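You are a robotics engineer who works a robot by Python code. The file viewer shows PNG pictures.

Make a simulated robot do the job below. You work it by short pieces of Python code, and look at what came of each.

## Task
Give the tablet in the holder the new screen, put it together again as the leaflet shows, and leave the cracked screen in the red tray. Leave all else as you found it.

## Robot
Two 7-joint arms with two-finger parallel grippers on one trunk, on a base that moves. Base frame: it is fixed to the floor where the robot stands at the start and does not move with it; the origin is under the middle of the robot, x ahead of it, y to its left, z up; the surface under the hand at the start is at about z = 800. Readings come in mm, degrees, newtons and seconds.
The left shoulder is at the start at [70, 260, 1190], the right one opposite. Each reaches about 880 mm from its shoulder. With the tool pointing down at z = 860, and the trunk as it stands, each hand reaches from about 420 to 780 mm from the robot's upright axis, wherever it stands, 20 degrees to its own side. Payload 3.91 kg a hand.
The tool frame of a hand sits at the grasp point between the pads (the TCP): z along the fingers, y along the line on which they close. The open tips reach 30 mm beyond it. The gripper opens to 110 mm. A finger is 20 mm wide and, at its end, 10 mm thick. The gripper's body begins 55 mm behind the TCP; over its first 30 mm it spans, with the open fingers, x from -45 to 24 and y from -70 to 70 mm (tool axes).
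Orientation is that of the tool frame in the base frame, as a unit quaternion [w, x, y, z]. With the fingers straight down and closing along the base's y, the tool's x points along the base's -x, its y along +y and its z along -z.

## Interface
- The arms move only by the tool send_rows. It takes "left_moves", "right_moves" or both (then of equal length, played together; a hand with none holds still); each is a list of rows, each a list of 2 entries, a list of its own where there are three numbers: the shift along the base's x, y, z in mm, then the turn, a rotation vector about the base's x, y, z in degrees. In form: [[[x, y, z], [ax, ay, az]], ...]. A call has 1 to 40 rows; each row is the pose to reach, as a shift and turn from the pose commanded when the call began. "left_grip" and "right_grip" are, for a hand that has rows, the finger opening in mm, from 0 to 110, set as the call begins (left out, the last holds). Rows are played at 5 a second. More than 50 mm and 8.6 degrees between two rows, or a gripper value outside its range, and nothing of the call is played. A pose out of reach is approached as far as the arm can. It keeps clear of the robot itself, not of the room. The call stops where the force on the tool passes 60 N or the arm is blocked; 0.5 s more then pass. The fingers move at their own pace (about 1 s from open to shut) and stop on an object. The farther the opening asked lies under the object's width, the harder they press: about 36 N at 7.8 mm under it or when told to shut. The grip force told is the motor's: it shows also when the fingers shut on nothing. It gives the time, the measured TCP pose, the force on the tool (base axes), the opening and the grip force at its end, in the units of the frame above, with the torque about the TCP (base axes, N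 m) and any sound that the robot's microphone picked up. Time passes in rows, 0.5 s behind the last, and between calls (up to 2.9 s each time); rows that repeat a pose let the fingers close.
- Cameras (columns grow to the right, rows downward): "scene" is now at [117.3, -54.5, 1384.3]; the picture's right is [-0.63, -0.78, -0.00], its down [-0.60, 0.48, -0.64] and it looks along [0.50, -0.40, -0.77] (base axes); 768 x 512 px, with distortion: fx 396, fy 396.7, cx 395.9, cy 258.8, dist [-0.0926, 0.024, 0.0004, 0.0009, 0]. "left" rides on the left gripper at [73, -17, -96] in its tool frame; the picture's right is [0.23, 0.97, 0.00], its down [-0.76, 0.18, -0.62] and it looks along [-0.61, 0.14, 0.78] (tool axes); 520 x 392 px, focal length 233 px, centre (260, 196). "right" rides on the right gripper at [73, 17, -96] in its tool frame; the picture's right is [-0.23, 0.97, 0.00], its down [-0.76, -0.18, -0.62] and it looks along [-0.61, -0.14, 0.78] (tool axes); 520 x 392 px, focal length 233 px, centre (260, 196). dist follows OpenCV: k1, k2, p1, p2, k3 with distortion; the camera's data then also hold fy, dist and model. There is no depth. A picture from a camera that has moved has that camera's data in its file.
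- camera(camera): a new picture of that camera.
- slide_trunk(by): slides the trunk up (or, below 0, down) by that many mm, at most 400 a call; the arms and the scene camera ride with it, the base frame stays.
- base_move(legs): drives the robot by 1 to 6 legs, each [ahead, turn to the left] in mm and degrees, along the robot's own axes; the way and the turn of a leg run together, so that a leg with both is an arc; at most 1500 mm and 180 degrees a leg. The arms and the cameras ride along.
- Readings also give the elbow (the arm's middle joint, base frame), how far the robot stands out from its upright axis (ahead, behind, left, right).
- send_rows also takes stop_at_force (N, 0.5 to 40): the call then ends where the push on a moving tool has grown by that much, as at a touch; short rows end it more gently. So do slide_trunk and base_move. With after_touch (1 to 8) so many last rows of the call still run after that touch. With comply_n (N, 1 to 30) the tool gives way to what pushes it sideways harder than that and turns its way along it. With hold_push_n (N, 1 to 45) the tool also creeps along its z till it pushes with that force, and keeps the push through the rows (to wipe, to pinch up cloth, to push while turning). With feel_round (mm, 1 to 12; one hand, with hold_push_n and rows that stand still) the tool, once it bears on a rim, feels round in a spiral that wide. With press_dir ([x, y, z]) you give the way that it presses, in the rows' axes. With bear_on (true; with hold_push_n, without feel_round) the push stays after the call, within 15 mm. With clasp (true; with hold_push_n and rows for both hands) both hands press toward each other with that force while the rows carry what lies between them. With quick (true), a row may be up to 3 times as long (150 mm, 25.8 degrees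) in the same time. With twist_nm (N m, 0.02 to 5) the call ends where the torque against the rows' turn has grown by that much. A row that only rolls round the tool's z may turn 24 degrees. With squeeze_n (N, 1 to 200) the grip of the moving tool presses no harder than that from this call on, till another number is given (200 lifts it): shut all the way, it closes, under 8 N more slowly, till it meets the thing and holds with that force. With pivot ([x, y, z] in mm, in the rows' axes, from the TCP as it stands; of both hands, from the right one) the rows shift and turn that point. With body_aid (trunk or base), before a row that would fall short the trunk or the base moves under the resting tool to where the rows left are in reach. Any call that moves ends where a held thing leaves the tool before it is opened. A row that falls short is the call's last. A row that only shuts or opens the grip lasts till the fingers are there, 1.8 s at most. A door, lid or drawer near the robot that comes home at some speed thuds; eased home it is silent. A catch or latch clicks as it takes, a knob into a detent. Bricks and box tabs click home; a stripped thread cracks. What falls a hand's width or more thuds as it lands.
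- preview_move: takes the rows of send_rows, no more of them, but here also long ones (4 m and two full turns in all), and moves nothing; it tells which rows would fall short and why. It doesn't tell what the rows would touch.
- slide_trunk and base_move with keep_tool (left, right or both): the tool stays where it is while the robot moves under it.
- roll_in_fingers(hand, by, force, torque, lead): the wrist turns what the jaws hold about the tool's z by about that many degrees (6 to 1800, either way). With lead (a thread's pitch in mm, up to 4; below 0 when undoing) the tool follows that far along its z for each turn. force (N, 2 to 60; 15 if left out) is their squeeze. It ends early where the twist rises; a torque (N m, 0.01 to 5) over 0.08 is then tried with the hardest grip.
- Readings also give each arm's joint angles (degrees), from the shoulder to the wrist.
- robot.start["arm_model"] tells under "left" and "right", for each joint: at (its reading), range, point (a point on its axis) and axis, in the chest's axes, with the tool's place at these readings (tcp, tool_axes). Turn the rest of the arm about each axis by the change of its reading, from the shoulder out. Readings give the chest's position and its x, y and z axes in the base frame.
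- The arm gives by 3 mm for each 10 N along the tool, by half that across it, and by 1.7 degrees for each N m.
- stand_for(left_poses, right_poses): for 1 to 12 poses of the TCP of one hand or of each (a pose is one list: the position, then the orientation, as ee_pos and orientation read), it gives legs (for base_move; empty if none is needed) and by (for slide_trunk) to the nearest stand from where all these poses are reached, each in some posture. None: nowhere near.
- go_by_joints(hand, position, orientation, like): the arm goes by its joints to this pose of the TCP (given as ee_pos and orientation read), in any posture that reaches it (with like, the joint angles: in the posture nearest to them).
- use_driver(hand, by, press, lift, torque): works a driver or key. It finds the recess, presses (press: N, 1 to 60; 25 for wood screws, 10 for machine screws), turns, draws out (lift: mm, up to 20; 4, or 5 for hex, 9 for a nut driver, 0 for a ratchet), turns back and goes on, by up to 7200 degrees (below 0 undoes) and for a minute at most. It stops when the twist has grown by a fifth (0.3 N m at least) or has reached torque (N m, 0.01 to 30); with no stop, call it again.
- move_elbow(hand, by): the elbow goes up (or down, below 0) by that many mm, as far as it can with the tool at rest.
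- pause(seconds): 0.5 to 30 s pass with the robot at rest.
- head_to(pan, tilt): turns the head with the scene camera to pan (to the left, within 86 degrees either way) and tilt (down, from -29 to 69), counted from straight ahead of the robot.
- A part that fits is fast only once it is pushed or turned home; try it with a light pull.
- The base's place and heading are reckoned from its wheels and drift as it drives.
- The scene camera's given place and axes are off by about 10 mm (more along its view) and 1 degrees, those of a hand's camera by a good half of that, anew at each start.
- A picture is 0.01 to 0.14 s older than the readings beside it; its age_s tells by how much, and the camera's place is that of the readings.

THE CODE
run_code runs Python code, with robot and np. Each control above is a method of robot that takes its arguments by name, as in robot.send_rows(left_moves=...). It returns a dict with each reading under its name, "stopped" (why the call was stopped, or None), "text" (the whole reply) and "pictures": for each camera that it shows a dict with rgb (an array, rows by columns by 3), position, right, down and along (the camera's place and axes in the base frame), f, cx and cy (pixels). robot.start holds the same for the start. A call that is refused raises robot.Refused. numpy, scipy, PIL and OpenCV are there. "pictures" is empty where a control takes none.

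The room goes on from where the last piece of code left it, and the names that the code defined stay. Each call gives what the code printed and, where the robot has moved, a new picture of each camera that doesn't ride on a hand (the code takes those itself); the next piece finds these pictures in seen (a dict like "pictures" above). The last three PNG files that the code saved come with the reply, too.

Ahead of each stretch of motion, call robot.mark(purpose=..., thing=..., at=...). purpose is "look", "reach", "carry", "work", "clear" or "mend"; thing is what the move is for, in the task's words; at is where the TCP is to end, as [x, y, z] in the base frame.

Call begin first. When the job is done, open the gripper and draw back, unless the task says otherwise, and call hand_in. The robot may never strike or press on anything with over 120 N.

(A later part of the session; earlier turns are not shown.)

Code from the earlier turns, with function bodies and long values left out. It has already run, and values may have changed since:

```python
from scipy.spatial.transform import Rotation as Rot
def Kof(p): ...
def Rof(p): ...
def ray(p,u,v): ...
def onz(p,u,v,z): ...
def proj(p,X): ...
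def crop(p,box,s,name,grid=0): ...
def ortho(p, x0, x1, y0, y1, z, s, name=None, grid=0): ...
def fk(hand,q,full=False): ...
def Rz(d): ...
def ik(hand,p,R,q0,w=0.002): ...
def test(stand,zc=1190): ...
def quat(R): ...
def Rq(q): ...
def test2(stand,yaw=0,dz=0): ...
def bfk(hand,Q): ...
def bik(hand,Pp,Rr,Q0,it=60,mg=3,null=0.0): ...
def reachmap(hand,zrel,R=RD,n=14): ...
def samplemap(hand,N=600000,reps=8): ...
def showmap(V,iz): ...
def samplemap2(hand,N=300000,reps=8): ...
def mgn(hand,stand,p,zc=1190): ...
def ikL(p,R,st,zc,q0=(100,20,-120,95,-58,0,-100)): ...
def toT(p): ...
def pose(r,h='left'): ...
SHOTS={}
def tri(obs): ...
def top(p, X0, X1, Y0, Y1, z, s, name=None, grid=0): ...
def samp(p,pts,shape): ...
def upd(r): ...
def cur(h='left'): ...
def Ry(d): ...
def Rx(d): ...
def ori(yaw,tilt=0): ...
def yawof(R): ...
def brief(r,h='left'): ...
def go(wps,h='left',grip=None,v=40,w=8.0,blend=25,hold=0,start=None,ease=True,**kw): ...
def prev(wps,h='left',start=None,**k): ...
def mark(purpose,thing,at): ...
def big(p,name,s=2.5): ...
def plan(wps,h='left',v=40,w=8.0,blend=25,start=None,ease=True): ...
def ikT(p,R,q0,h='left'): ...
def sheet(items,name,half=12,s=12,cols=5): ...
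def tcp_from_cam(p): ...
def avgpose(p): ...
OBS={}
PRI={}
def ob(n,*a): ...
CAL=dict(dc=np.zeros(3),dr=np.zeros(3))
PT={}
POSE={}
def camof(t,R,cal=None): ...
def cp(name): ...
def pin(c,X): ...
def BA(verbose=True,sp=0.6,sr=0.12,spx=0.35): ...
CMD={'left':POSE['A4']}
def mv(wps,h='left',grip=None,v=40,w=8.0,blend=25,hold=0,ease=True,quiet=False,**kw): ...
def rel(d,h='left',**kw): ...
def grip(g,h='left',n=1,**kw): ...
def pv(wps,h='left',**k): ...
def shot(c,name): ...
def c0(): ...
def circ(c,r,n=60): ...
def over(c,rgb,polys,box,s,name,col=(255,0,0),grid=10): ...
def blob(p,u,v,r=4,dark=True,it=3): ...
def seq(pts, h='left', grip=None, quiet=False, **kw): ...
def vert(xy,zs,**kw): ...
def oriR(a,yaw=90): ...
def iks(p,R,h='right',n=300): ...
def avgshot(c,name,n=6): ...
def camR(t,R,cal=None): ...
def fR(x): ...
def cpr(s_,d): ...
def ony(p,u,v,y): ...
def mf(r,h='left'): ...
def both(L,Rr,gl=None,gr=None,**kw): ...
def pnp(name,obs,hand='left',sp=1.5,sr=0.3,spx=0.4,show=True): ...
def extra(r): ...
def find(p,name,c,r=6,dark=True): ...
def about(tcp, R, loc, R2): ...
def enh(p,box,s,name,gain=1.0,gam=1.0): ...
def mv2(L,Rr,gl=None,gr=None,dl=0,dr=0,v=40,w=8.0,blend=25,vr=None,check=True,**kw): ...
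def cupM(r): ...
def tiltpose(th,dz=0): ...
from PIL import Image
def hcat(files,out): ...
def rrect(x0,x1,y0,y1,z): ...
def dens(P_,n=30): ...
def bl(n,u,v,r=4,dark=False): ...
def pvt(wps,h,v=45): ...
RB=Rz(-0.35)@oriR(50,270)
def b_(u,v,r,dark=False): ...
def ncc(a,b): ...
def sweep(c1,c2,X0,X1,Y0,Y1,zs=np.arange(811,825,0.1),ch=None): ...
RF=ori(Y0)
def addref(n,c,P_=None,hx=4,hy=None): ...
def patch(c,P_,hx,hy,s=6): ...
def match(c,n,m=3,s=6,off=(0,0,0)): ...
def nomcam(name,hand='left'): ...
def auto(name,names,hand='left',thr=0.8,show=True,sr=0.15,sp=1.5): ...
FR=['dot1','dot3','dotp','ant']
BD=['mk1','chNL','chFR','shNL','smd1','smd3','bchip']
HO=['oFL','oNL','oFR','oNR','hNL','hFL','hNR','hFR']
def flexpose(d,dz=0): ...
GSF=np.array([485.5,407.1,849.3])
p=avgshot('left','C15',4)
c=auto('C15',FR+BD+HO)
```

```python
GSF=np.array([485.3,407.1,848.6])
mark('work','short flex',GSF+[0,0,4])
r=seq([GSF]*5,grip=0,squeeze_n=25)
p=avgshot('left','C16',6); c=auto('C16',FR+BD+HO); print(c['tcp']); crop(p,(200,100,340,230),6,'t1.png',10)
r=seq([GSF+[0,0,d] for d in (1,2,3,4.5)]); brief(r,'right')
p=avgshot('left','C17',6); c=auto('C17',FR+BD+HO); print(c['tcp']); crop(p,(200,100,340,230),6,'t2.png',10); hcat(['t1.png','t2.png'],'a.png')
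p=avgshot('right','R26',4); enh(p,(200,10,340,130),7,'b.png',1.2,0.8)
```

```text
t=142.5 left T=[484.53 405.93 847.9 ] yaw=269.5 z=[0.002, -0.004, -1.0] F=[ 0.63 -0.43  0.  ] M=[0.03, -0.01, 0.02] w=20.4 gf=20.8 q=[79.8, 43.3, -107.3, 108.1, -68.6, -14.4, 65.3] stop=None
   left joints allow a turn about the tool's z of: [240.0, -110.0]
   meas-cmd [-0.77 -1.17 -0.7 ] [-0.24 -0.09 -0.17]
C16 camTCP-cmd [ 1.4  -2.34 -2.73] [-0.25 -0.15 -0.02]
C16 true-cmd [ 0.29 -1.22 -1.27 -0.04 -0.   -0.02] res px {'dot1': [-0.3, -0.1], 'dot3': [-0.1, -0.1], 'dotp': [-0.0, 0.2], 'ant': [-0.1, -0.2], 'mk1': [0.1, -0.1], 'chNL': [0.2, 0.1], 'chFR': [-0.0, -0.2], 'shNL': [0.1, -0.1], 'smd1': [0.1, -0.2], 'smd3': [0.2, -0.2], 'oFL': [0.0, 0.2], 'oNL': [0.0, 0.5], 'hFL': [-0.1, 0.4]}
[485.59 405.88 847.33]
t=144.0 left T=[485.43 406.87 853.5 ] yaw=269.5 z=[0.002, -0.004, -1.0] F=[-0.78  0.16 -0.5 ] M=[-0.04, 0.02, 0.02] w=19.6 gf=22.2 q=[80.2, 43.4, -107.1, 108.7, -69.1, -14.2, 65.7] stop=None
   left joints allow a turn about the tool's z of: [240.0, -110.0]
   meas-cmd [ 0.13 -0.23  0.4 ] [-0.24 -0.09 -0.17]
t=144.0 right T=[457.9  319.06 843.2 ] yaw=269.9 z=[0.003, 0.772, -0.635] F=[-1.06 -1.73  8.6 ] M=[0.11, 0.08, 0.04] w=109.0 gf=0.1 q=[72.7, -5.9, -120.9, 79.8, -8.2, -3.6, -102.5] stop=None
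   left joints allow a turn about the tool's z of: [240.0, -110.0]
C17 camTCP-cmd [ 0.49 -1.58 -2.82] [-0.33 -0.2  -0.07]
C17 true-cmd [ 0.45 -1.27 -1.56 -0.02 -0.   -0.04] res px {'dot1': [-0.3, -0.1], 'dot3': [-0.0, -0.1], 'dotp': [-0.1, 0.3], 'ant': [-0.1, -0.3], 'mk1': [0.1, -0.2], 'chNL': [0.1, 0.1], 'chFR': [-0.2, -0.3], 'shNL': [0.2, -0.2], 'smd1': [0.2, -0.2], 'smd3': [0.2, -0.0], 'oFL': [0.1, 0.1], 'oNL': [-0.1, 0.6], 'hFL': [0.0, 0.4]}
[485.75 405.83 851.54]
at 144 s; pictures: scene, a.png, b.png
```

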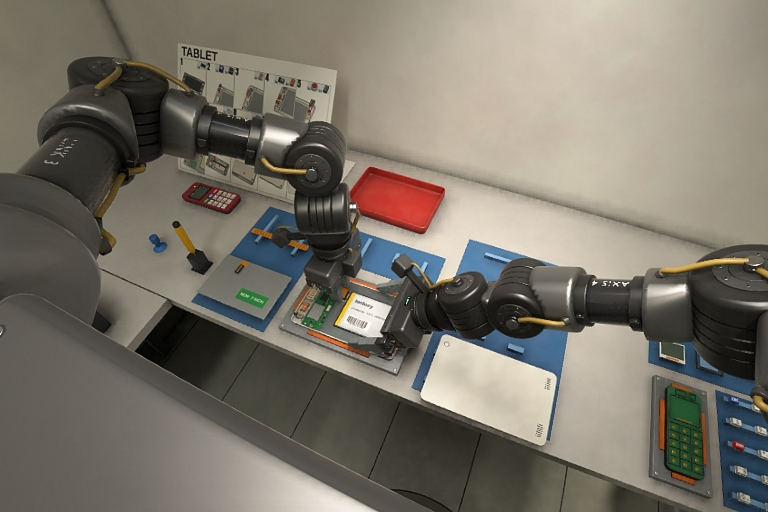

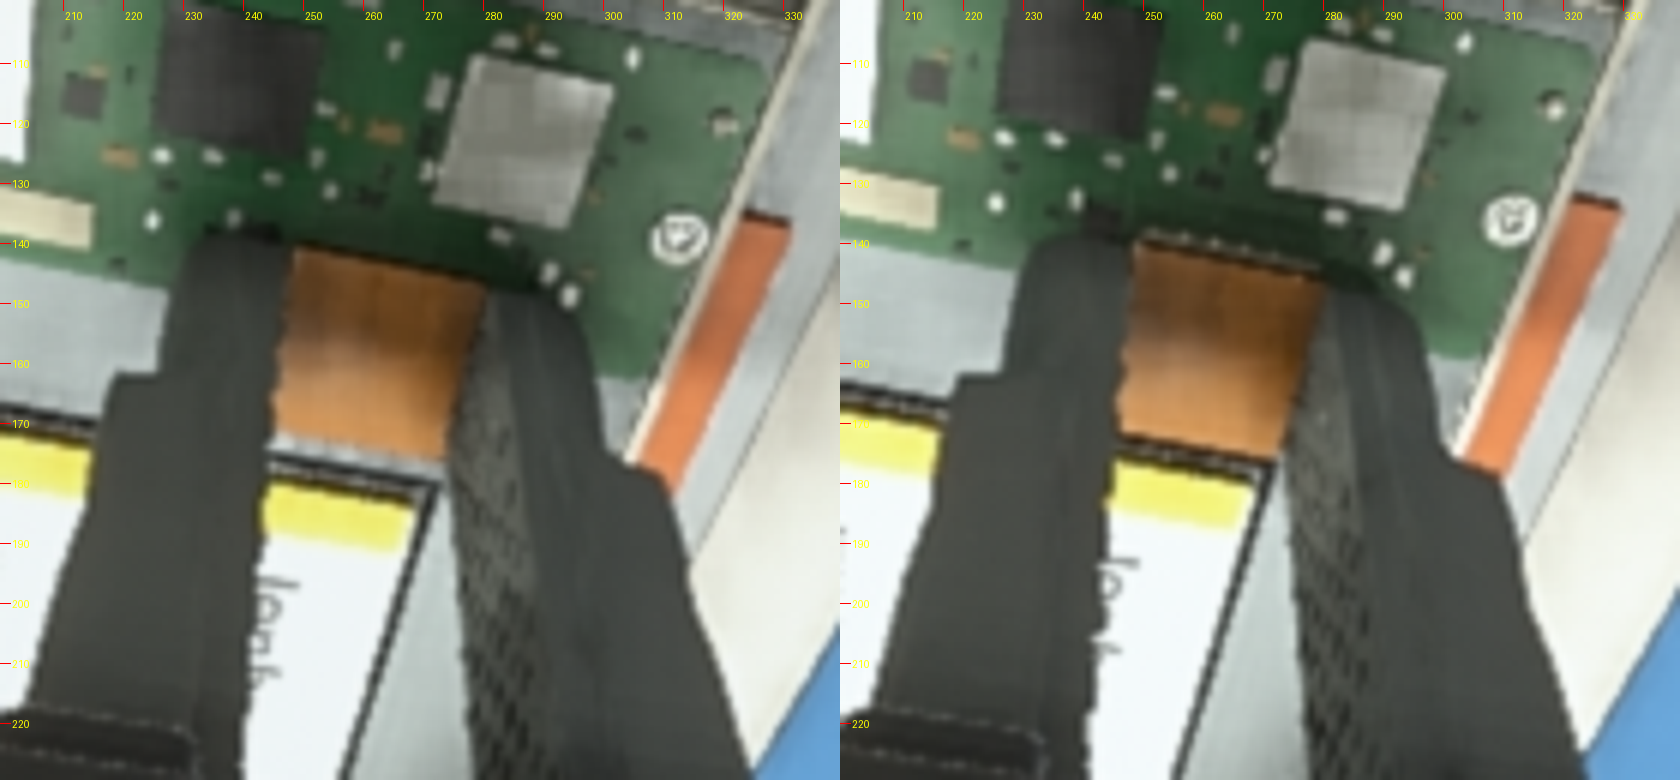

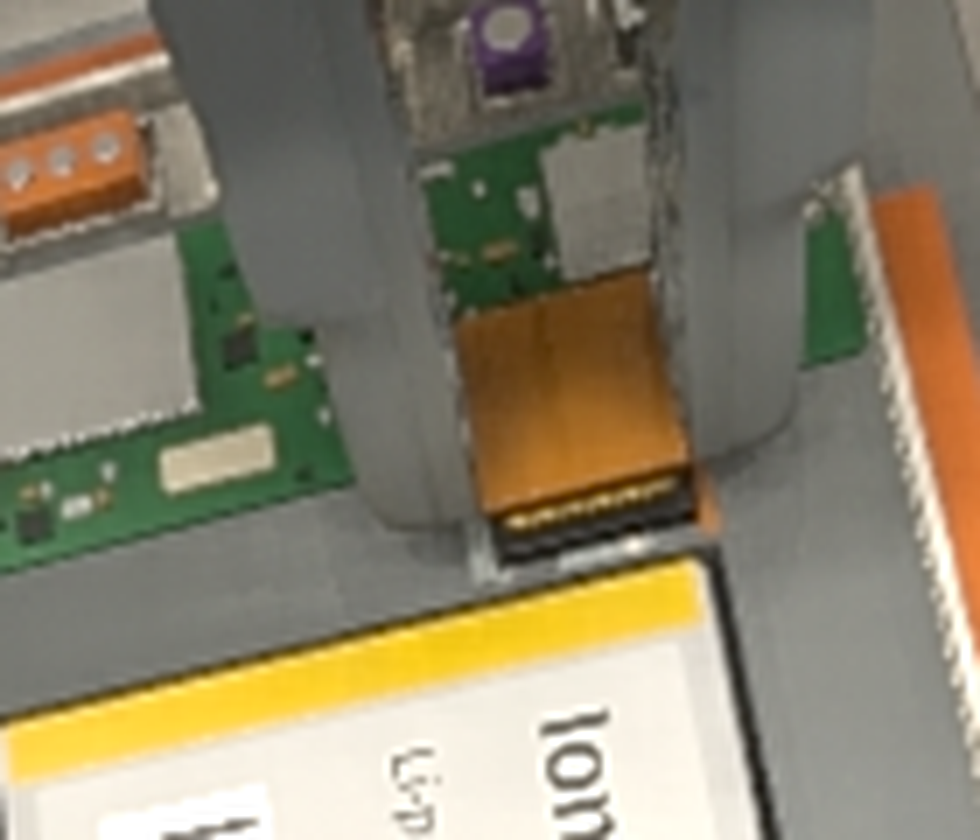

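```python
SFP=np.array([521,592,832.0])
RPARK2=np.array([500,-130,950.])
mark('carry','short flex',SFP)
L=[((485.3,407.1,866),RF),((495,450,876),RF),((518,580,868),RF),((521,592,850),RF),((521,592,835),RF)]
Rr=[((458.3,314,856),RB),((462,260,890),RB),(RPARK2,Rz(-0.35)@oriR(42,270))]
r=mv2(L,Rr,v=30,vr=42,blend=10)
r=seq([(521,592,833),SFP,SFP,SFP]); print(mf(r))
p=avgshot('left','C18',4); crop(p,(160,60,400,250),5,'a.png',10)
```

```text
t=146.9 left T=[521.43 591.6  834.4 ] yaw=269.5 z=[0.002, -0.004, -1.0] F=[ 0.49 -0.1   0.2 ] M=[0.04, -0.01, -0.02] w=19.6 gf=22.6 q=[79.6, 58.7, -108.9, 87.2, -61.8, -3.9, 30.4] stop=None
   left joints allow a turn about the tool's z of: [210.0, -150.0]
   right joints allow a turn about the tool's z of: [300.0, -50.0]
t=146.9 right T=[ 500.2  -131.66  948.5 ] yaw=269.9 z=[0.006, 0.669, -0.743] F=[-0.14 -0.18 -0.1 ] M=[0.0, 0.02, 0.02] w=109.6 gf=0.0 q=[95.1, 52.5, -122.6, 105.7, -28.4, 22.2, -125.5] stop=None
   left joints allow a turn about the tool's z of: [210.0, -150.0]
   right joints allow a turn about the tool's z of: [300.0, -50.0]
t=148.0 left T=[522.82 591.93 832.3 ] yaw=269.5 z=[-0.0, -0.002, -1.0] F=[-0.35  0.27  2.2 ] M=[0.05, 0.06, -0.02] w=19.6 gf=21.7 q=[79.3, 58.5, -108.9, 86.8, -61.6, -3.8, 30.2] stop=None
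   left joints allow a turn about the tool's z of: [210.0, -150.0]
   meas-cmd [ 1.82 -0.07  0.3 ] [-0.11  0.01 -0.17]
[-0.3   0.08  2.41]
C18 camTCP-cmd [ 1.04  0.91 -1.89] [-0.22 -0.08 -0.01]
at 148 s; pictures: scene, a.png
```

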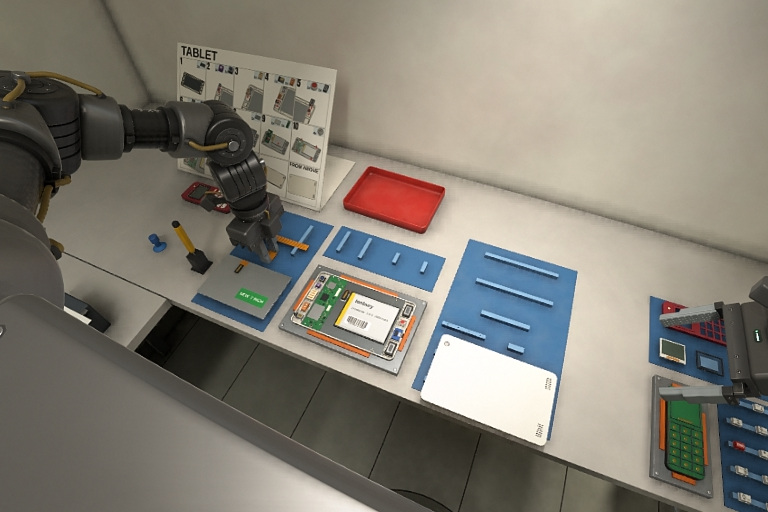

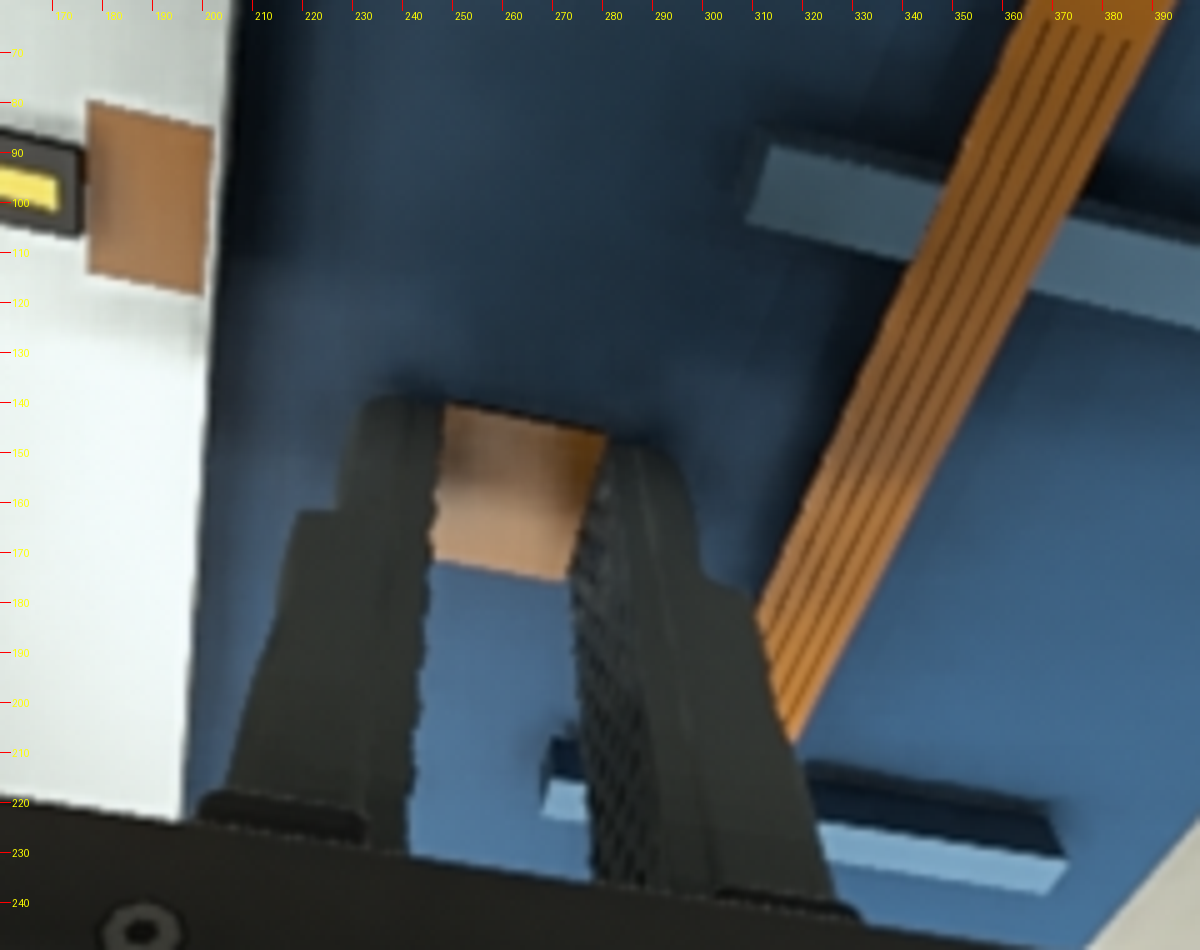

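```python
mark('clear','short flex',(521,592,860))
r=grip(28,squeeze_n=200)
p=avgshot('left','C19',4)
mark('reach','screwdriver',(444.7,713.6,905))
r=mv([((521,592,850),RF),((515,615,915),RF),((492,672,975),RF)],v=40,blend=15)
p=avgshot('left','C20',8); Image.fromarray(p['rgb']).resize((1560,1176),Image.LANCZOS).crop((0,0,1560,900)).save('a.png')
for n in ('A4','A7'):
    c=cp(n); uv=pin(c,[444.7,713.6,890]); print(n,c['position'],uv)
```

```text
t=148.8 left T=[522.88 591.71 832.3 ] yaw=269.5 z=[-0.0, -0.002, -1.0] F=[-0.39  0.59  3.5 ] M=[0.02, 0.02, 0.04] w=28.6 gf=0.1 q=[79.4, 58.4, -108.9, 86.7, -61.6, -3.8, 30.3] stop=None
   left joints allow a turn about the tool's z of: [210.0, -150.0]
C19 camTCP-cmd [ 1.11  0.69 -1.98] [-0.16 -0.04 -0.01]
t=150.5 left T=[492.12 669.96 974.9 ] yaw=269.5 z=[0.002, -0.004, -1.0] F=[0.29 0.96 0.  ] M=[-0.04, 0.01, -0.02] w=28.6 gf=0.1 q=[102.8, 71.5, -113.9, 92.9, -77.9, 3.7, 22.9] stop=None
   left joints allow a turn about the tool's z of: [200.0, -150.0]
   meas-cmd [ 0.12 -2.04 -0.1 ] [-0.24 -0.09 -0.17]
C20 camTCP-cmd [ 0.47 -1.15 -2.59] [-0.3  -0.08 -0.09]
A4 [ 456.35  910.38 1028.44] [275.38 261.39]
A7 [ 492.77  817.37 1061.35] [193.41 155.82]
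at 151 s; pictures: scene, a.png
```

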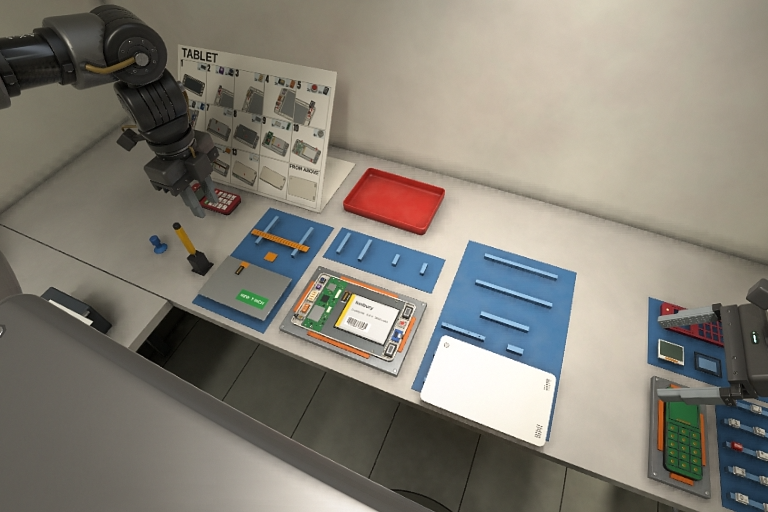

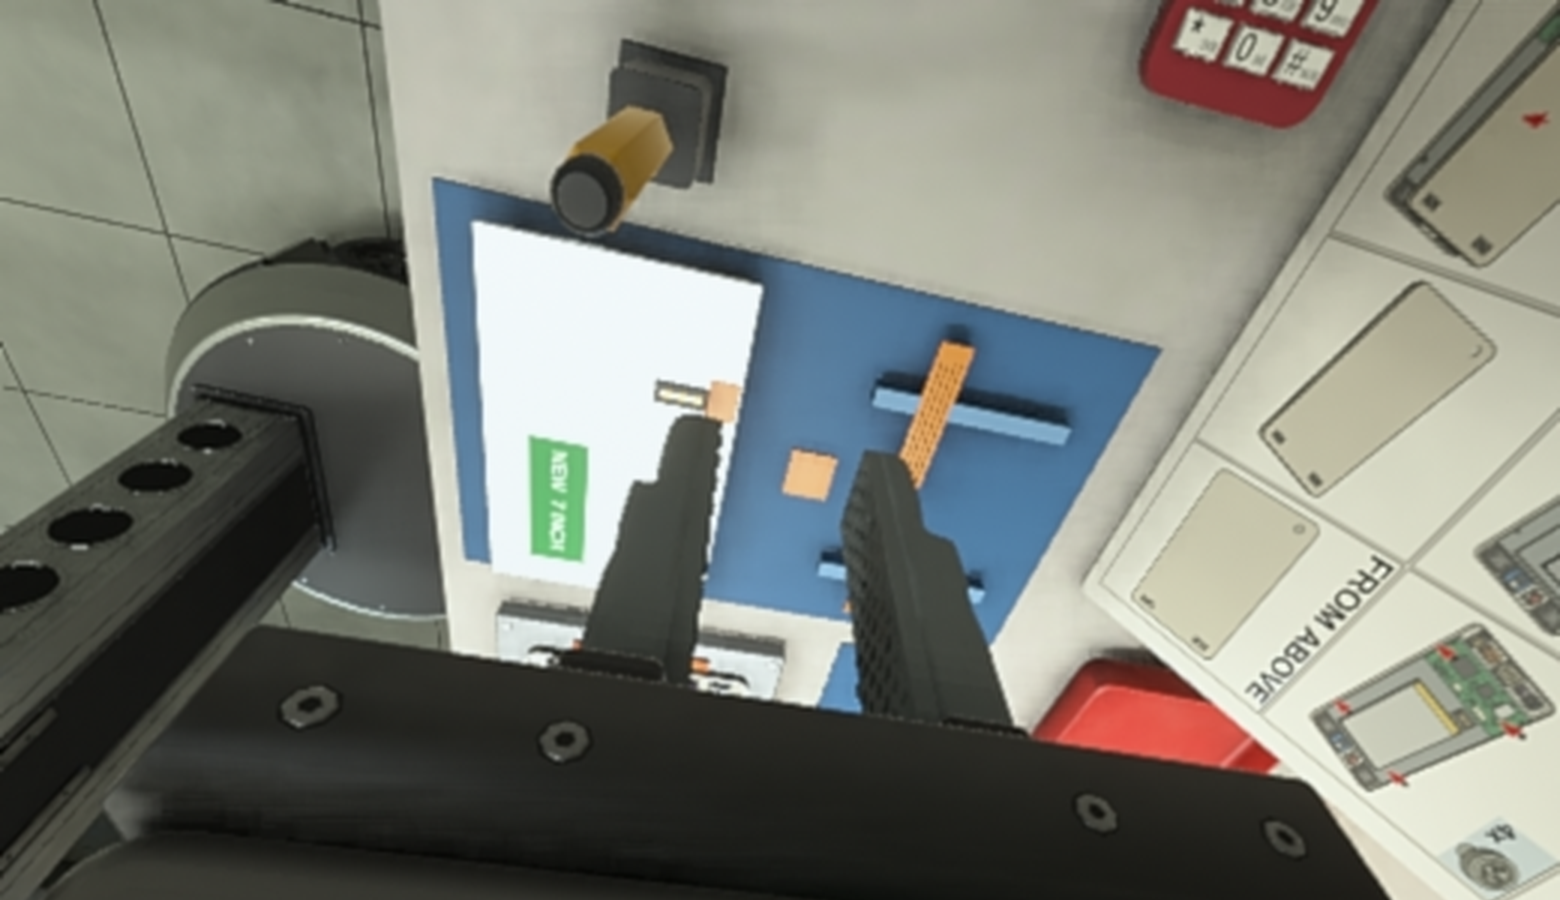

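```python
crop(SHOTS['C20'],(175,5,255,90),10,'t1.png',5); crop(SHOTS['A7'],(150,95,230,215),7,'t2.png',5); hcat(['t1.png','t2.png'],'a.png')
p=avgshot('scene','S11',6); crop(p,(160,210,230,285),12,'b.png',5)
print({k:OBS[k] for k in ('b1','b2','b3','hole')})
```

```text
{'b1': {'A4': (257.6, 193.6), 'A7': (194.7, 99.5)}, 'b2': {'A4': (284.3, 191.2), 'A7': (226, 101.8)}, 'b3': {'A4': (286.3, 211), 'A7': (226.2, 131.2)}, 'hole': {'A4': (273.2, 224.5), 'A7': (204.6, 130.2)}}
at 151 s; pictures: a.png, b.png
```

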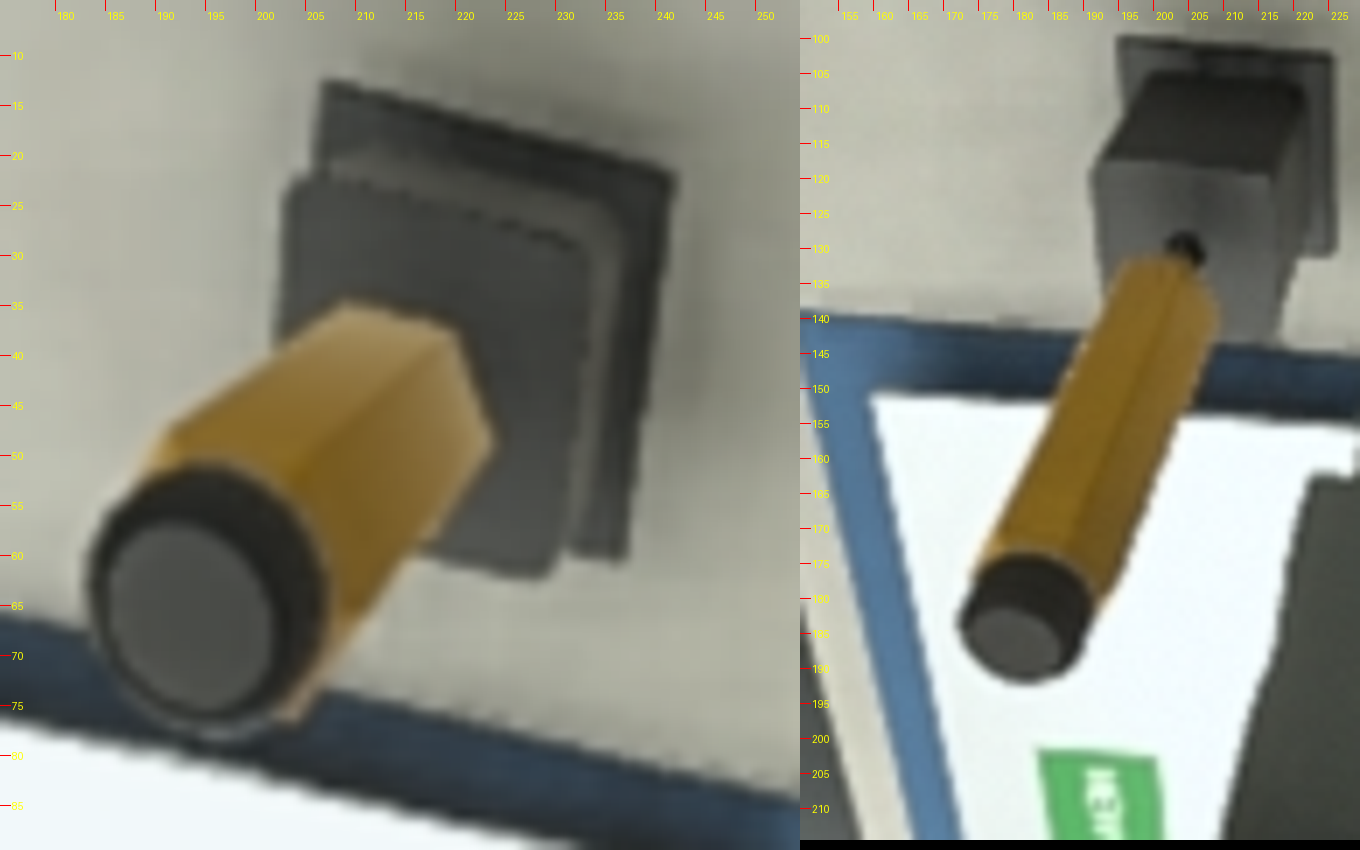

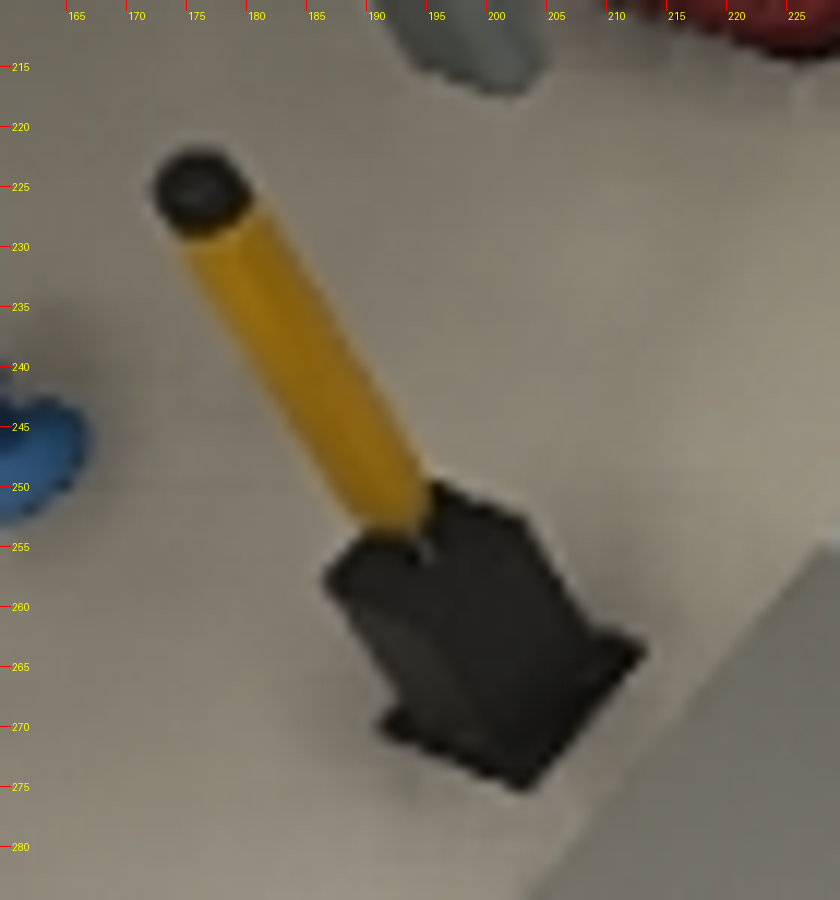

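```python
ob('b1',('C20',206.9,12.4)); ob('b2',('C20',242.2,21.7)); ob('b3',('C20',237.1,60.5))
ob('smNL',('C20',143.8,58.5),('C4',98.4,14.2)); ob('smFL',('C20',386.5,115.8)); ob('smNR',('C20',154.5,186.2),('C4',166.8,210.3)); ob('smFR',('C4',424.2,210.1))
ob('cap',('C20',193.6,66.0),('A7',179.9,186.1))
ob('hx1',('C20',209,34.5),('A7',196.2,131.5)); ob('hx2',('C20',220,37.5),('A7',204.1,131.9)); ob('hx3',('C20',223.8,48.5),('A7',209.2,138.8))
ob('scNL',('C4',120.1,29.7),('C20',157.2,73.5),('A7',159.2,150.9)); ob('scFL',('C4',287.1,28.7),('C20',253.8,95.2)); ob('scNR',('C4',178.3,214.5),('C20',163.2,190.2))
for n in ('scNL','scFL','scNR'): PRI[n]='scr'
for n in ('hx1','hx2','hx3'): PRI[n]='hx'
import copy
sv=(copy.deepcopy(CAL),copy.deepcopy(PT),copy.deepcopy(POSE))
BA(1,sp=1.0,sr=0.15)
new={n:PT[n].copy() for n in ('cap','hole','hx1','hx2','hx3','scNL','scFL','scNR','b1','b2','b3','hFL','sNL')}
for n,v in new.items(): print(n,v)
c20=cp('C20'); print(c20['tcp']-SHOTS['C20']['cmd'][0])
print(np.linalg.norm(onz(c20,185,66,PT['cap'][2])-onz(c20,202,66,PT['cap'][2])))
```

```text
dc [ 2.32 -0.34 -7.38] +- [0.39 0.26 0.71] dr [ 0.78  0.53 -0.41] +- [0.09 0.08 0.09] tip [ 9.56 29.8   0.97] z {'hold': np.float64(811.33), 'hx': np.float64(857.45), 'mat': np.float64(800.17), 'rail': np.float64(810.73), 'scr': np.float64(814.11), 'stop': np.float64(813.39)}
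cap [444.71 712.6  930.74]
hole [445.04 713.33 839.6 ]
hx1 [440.84 720.   857.45]
hx2 [448.89 719.94 857.45]
hx3 [452.86 713.27 857.45]
scNL [384.33 670.76 814.11]
scFL [485.21 670.4  814.11]
scNR [383.57 515.39 814.11]
b1 [428.47 729.8  800.37]
b2 [461.99 729.92 800.75]
b3 [462.13 696.87 801.84]
hFL [528.89 477.22 811.33]
sNL [403.64 426.   817.78]
[ 0.17 -0.87 -0.8 ]
9.491100906698568
at 151 s; pictures: none, as the robot has not moved
```

```python
def savecal(): 
    import copy; return (copy.deepcopy(CAL),copy.deepcopy(PT),copy.deepcopy(POSE))
# keep the earlier calibration and tablet landmarks (reference patches were cut with them)
for n in sv[1]: PT[n]=sv[1][n]
CAL.update(sv[0]); POSE.update({k:v for k,v in sv[2].items() if k!='C4'})
RDv=ori(239.65)
r=mv([((462,705,985),ori(250)),((444.7,713.5,975),RDv),((444.7,713.5,965),RDv)],v=25,blend=8)
p=avgshot('left','C21',8); crop(p,(180,50,340,200),8,'a.png',10)
```

```text
t=152.0 left T=[444.63 712.49 965.1 ] yaw=239.8 z=[-0.002, 0.001, -1.0] F=[0.65 0.18 0.2 ] M=[0.03, -0.01, -0.02] w=28.6 gf=0.1 q=[106.3, 79.3, -118.4, 94.8, -77.7, 2.0, -12.9] stop=None
   left joints allow a turn about the tool's z of: [160.0, -180.0]
   meas-cmd [-0.07 -1.01  0.1 ] [0.04 0.11 0.16]
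C21 camTCP-cmd [ 1.83 -0.9  -1.92] [0.03 0.3  0.07]
at 152 s; pictures: scene, a.png
```

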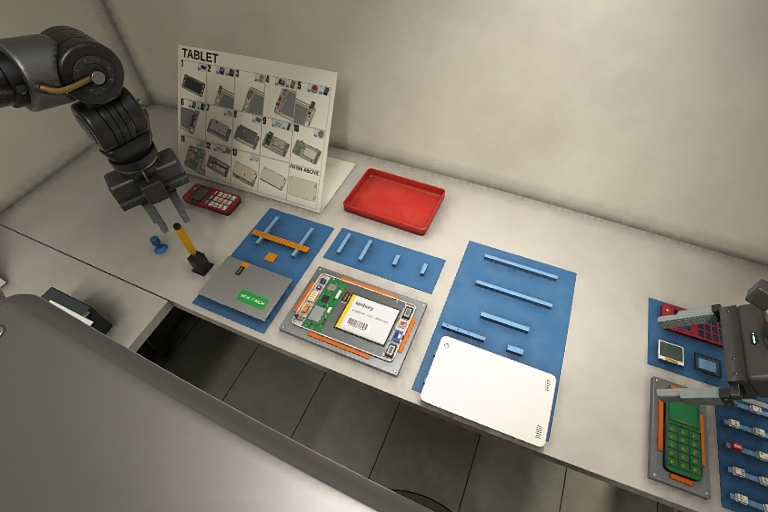

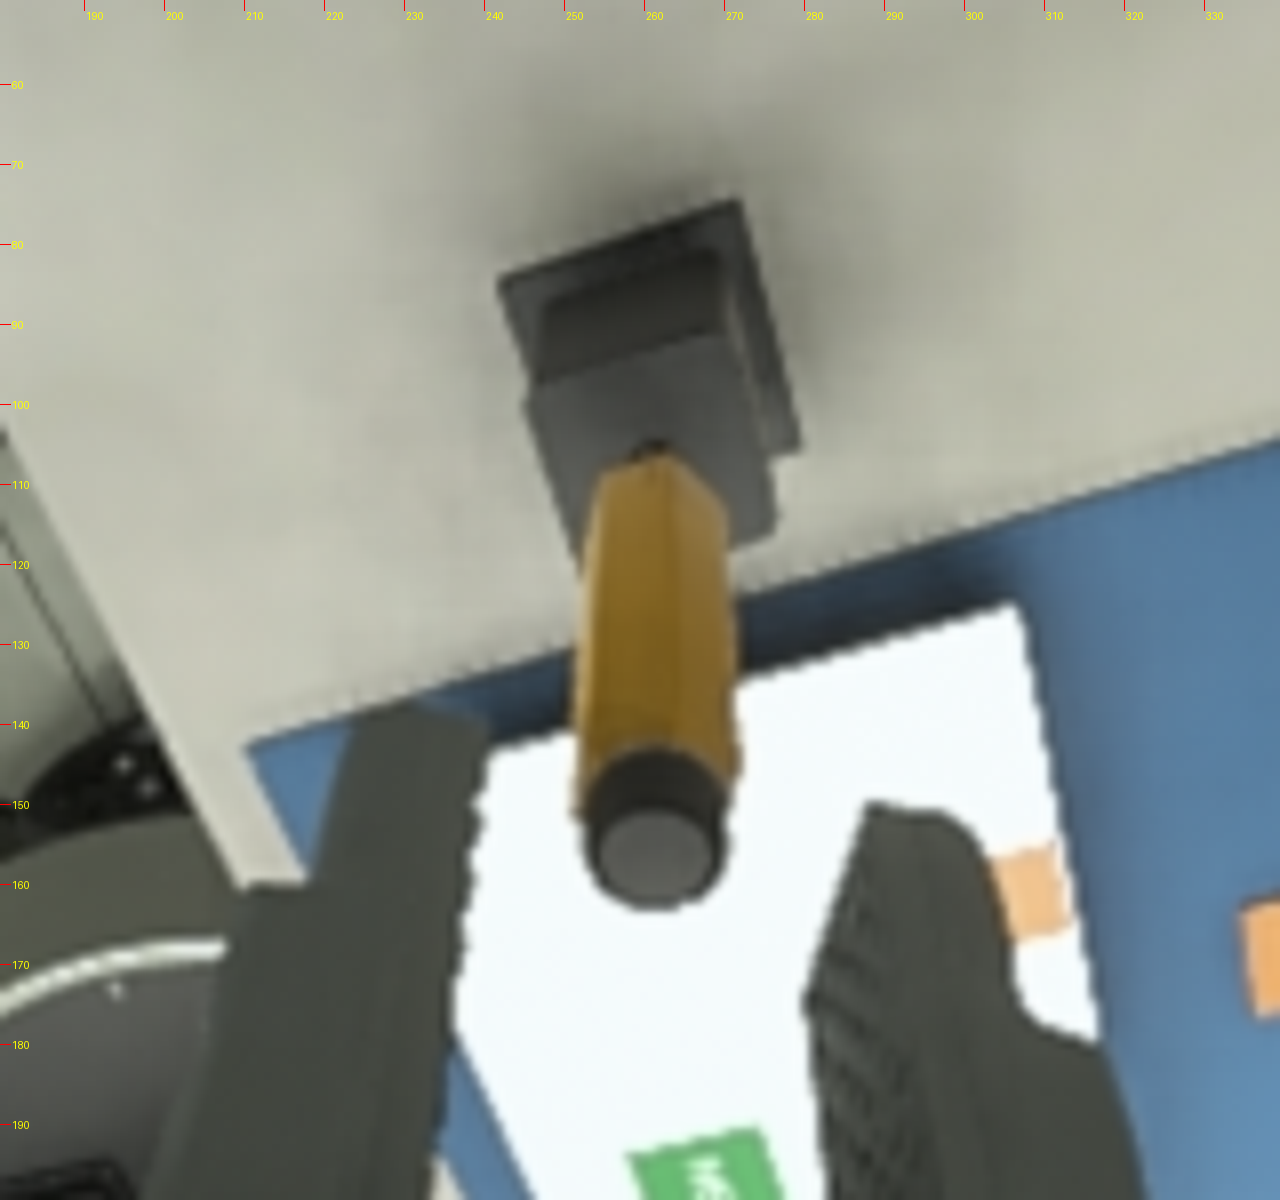

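```python
sv=savecal()
f=lambda x,y:('C21',x/8+179.5,y/8+49.5)
ob('b1',f(496,277)); ob('b2',f(739,198)); ob('b3',f(803,449)); ob('smNL',f(244,747)); ob('scFL',f(1018,602)); ob('cap',f(656,856)); ob('hx1',f(603,473)); ob('hx2',f(674,455)); ob('hx3',f(727,508))
BA(1,sp=1.0,sr=0.15)
t,R=POSE['C21']; print('true-cmd',t-CMD['left'][0],np.degrees(Rot.from_matrix(R@RDv.T).as_rotvec()))
hc=(PT['hx1']+PT['hx3']-PT['hx2'])
for n,P_ in (('cap',PT['cap']),('hex bottom',hc),('hole',PT['hole'])): print(n,P_,'tool',R.T@(P_-t))
for n in sv[1]: 
    if n not in('cap','hx1','hx2','hx3','scNL','scFL','scNR','b1','b2','b3','hole'): PT[n]=sv[1][n]
CAL.update(sv[0]); POSE.update({k:v for k,v in sv[2].items()})
```

```text
dc [ 2.28 -0.38 -7.3 ] +- [0.38 0.26 0.7 ] dr [ 0.77  0.52 -0.43] +- [0.09 0.08 0.09] tip [ 9.56 29.86  0.97] z {'hold': np.float64(811.26), 'hx': np.float64(858.39), 'mat': np.float64(800.07), 'rail': np.float64(810.69), 'scr': np.float64(813.61), 'stop': np.float64(813.33)}
  res hx3 C21 [-0.44 -0.77]
true-cmd [ 0.17 -0.2  -1.26] [-0.12  0.16  0.15]
cap [444.89 712.51 931.08] tool [-0.57  0.46 32.67]
hex bottom [445.12 713.31 858.39] tool [  0.47   0.35 105.35]
hole [445.02 712.94 839.21] tool [  0.17   0.48 124.53]
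at 152 s; pictures: none, as the robot has not moved
```

```python
GD=np.array([445.0,713.3,895])
r=mv([(GD,RDv)],v=25)
p=avgshot('left','C22',6); crop(p,(200,70,320,240),6,'t1.png',10)
r=grip(0)
p=avgshot('left','C23',6); crop(p,(200,70,320,240),6,'t2.png',10); hcat(['t1.png','t2.png'],'a.png')
```

```text
t=154.0 left T=[445.16 711.06 894.2 ] yaw=239.8 z=[-0.002, 0.001, -1.0] F=[ 0.45 -0.29 -0.6 ] M=[0.02, 0.01, 0.01] w=28.6 gf=0.0 q=[96.6, 76.3, -123.0, 91.1, -63.7, 1.2, -13.2] stop=None
   left joints allow a turn about the tool's z of: [160.0, -180.0]
   meas-cmd [ 0.16 -2.24 -0.8 ] [0.04 0.11 0.16]
C22 camTCP-cmd [ 0.89 -0.87 -2.36] [-0.02  0.3   0.22]
t=154.8 left T=[445.18 711.16 894.2 ] yaw=239.8 z=[-0.002, 0.001, -1.0] F=[-0.53 -0.1  -0.1 ] M=[0.0, 0.02, 0.01] w=13.1 gf=36.3 q=[96.6, 76.2, -123.0, 91.0, -63.6, 1.2, -13.2] stop=None
   left joints allow a turn about the tool's z of: [160.0, -180.0]
C23 camTCP-cmd [ 0.92 -0.76 -2.37] [-0.01  0.3   0.22]
at 155 s; pictures: scene, a.png
```

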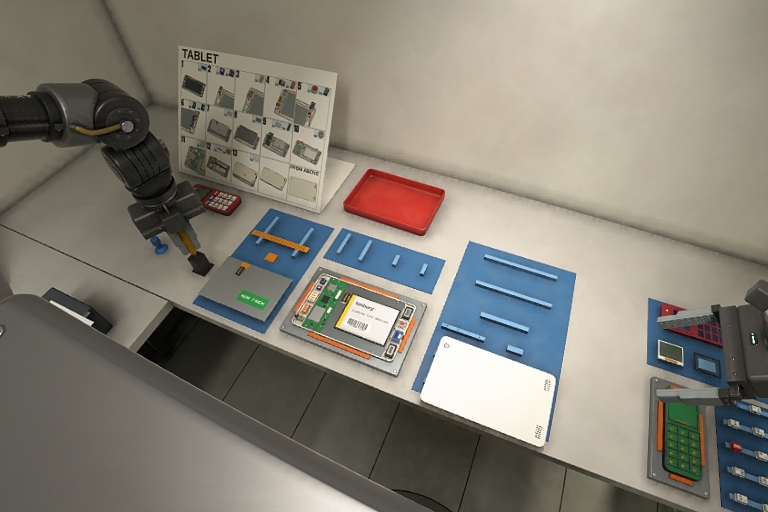

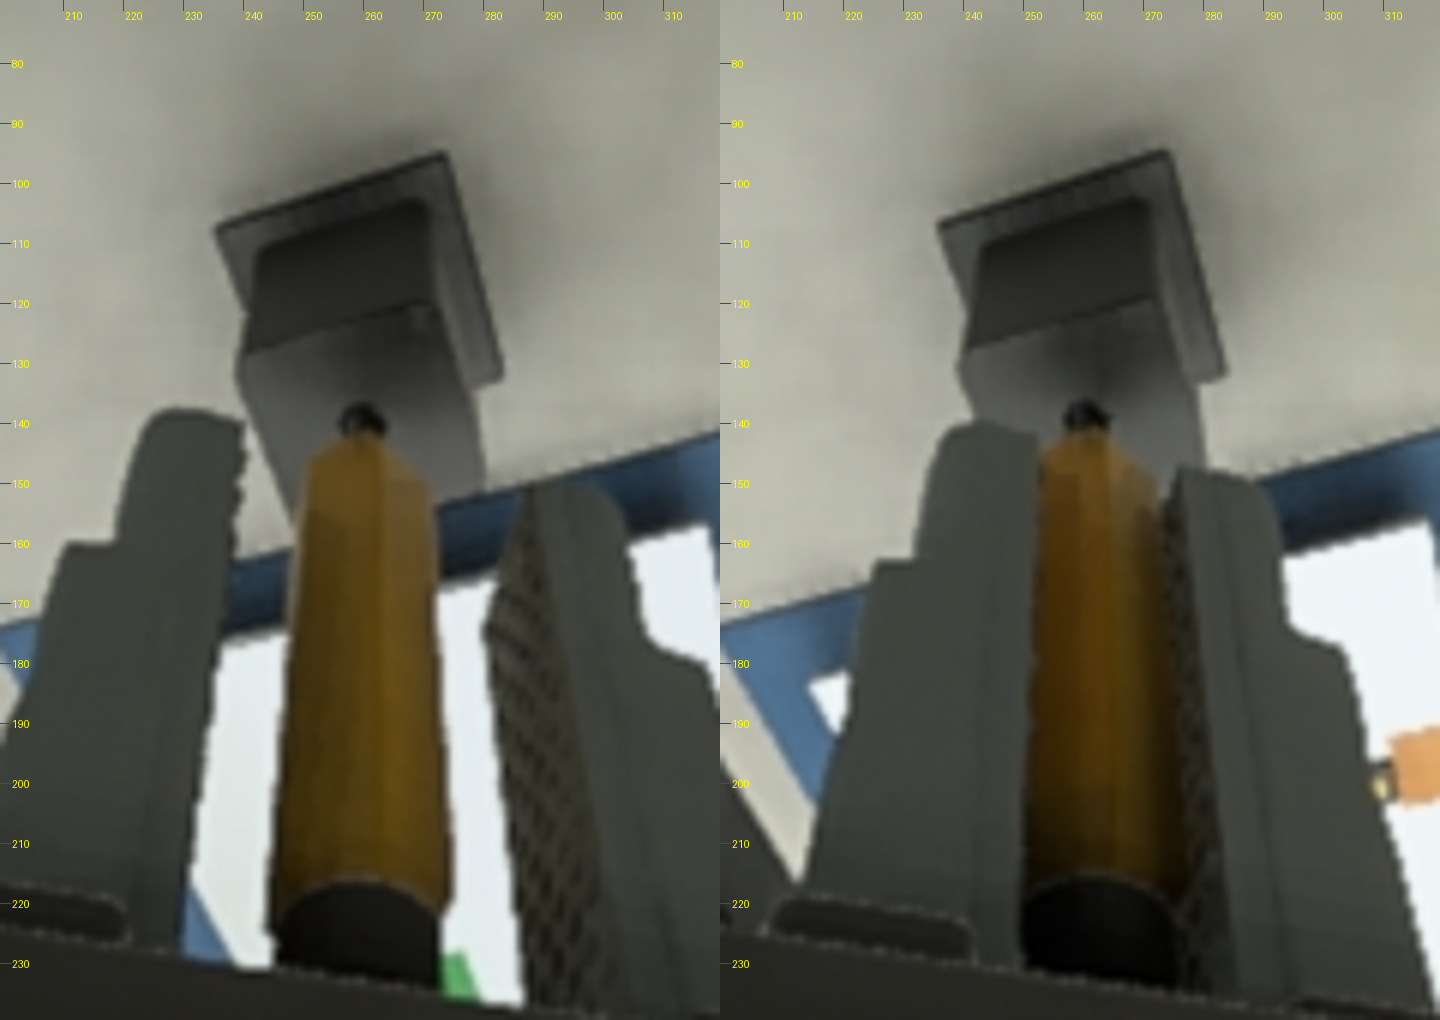

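```python
mark('carry','screwdriver',(513.3,426.5,918))
r=mv([((445,713.3,950),RDv),((455,690,965),RDv),((510,450,950),RDv),((513.3,426.8,930),RDv)],v=38,blend=8)
p=avgshot('left','C24',8); crop(p,(130,40,330,190),7,'a.png',10)
p=avgshot('scene','S12',6); crop(p,(310,230,400,320),10,'b.png',5)
c=auto('C24',FR+BD+HO,thr=0.7)
```

```text
t=157.3 left T=[513.3  424.35 930.7 ] yaw=239.9 z=[-0.004, -0.0, -1.0] F=[-0.06  0.22 -0.4 ] M=[-0.01, 0.0, 0.02] w=13.0 gf=35.7 q=[95.5, 44.4, -113.5, 109.9, -70.3, -2.6, 36.5] stop=None
   left joints allow a turn about the tool's z of: [210.0, -130.0]
   meas-cmd [-0.   -2.45  0.7 ] [-0.03  0.25  0.29]
C24 camTCP-cmd [ 0.12 -3.15 -1.6 ] [0.01 0.29 0.22]
C24 true-cmd [ 0.71 -1.76 -0.9  -0.04  0.19  0.28] res px {'dot1': [-0.4, -0.4], 'dot3': [-0.4, -0.5], 'dotp': [-0.2, -0.4], 'ant': [0.4, -0.1], 'mk1': [0.2, 0.0], 'chNL': [0.1, -0.1], 'chFR': [-0.3, -0.5], 'shNL': [0.2, 0.3], 'smd1': [0.4, -0.4], 'smd3': [0.2, -0.2], 'oFL': [-0.5, 0.3], 'oNL': [-0.0, 1.0], 'hNL': [-0.1, 0.9], 'hFL': [0.3, 1.1]}
at 157 s; pictures: scene, a.png, b.png
```

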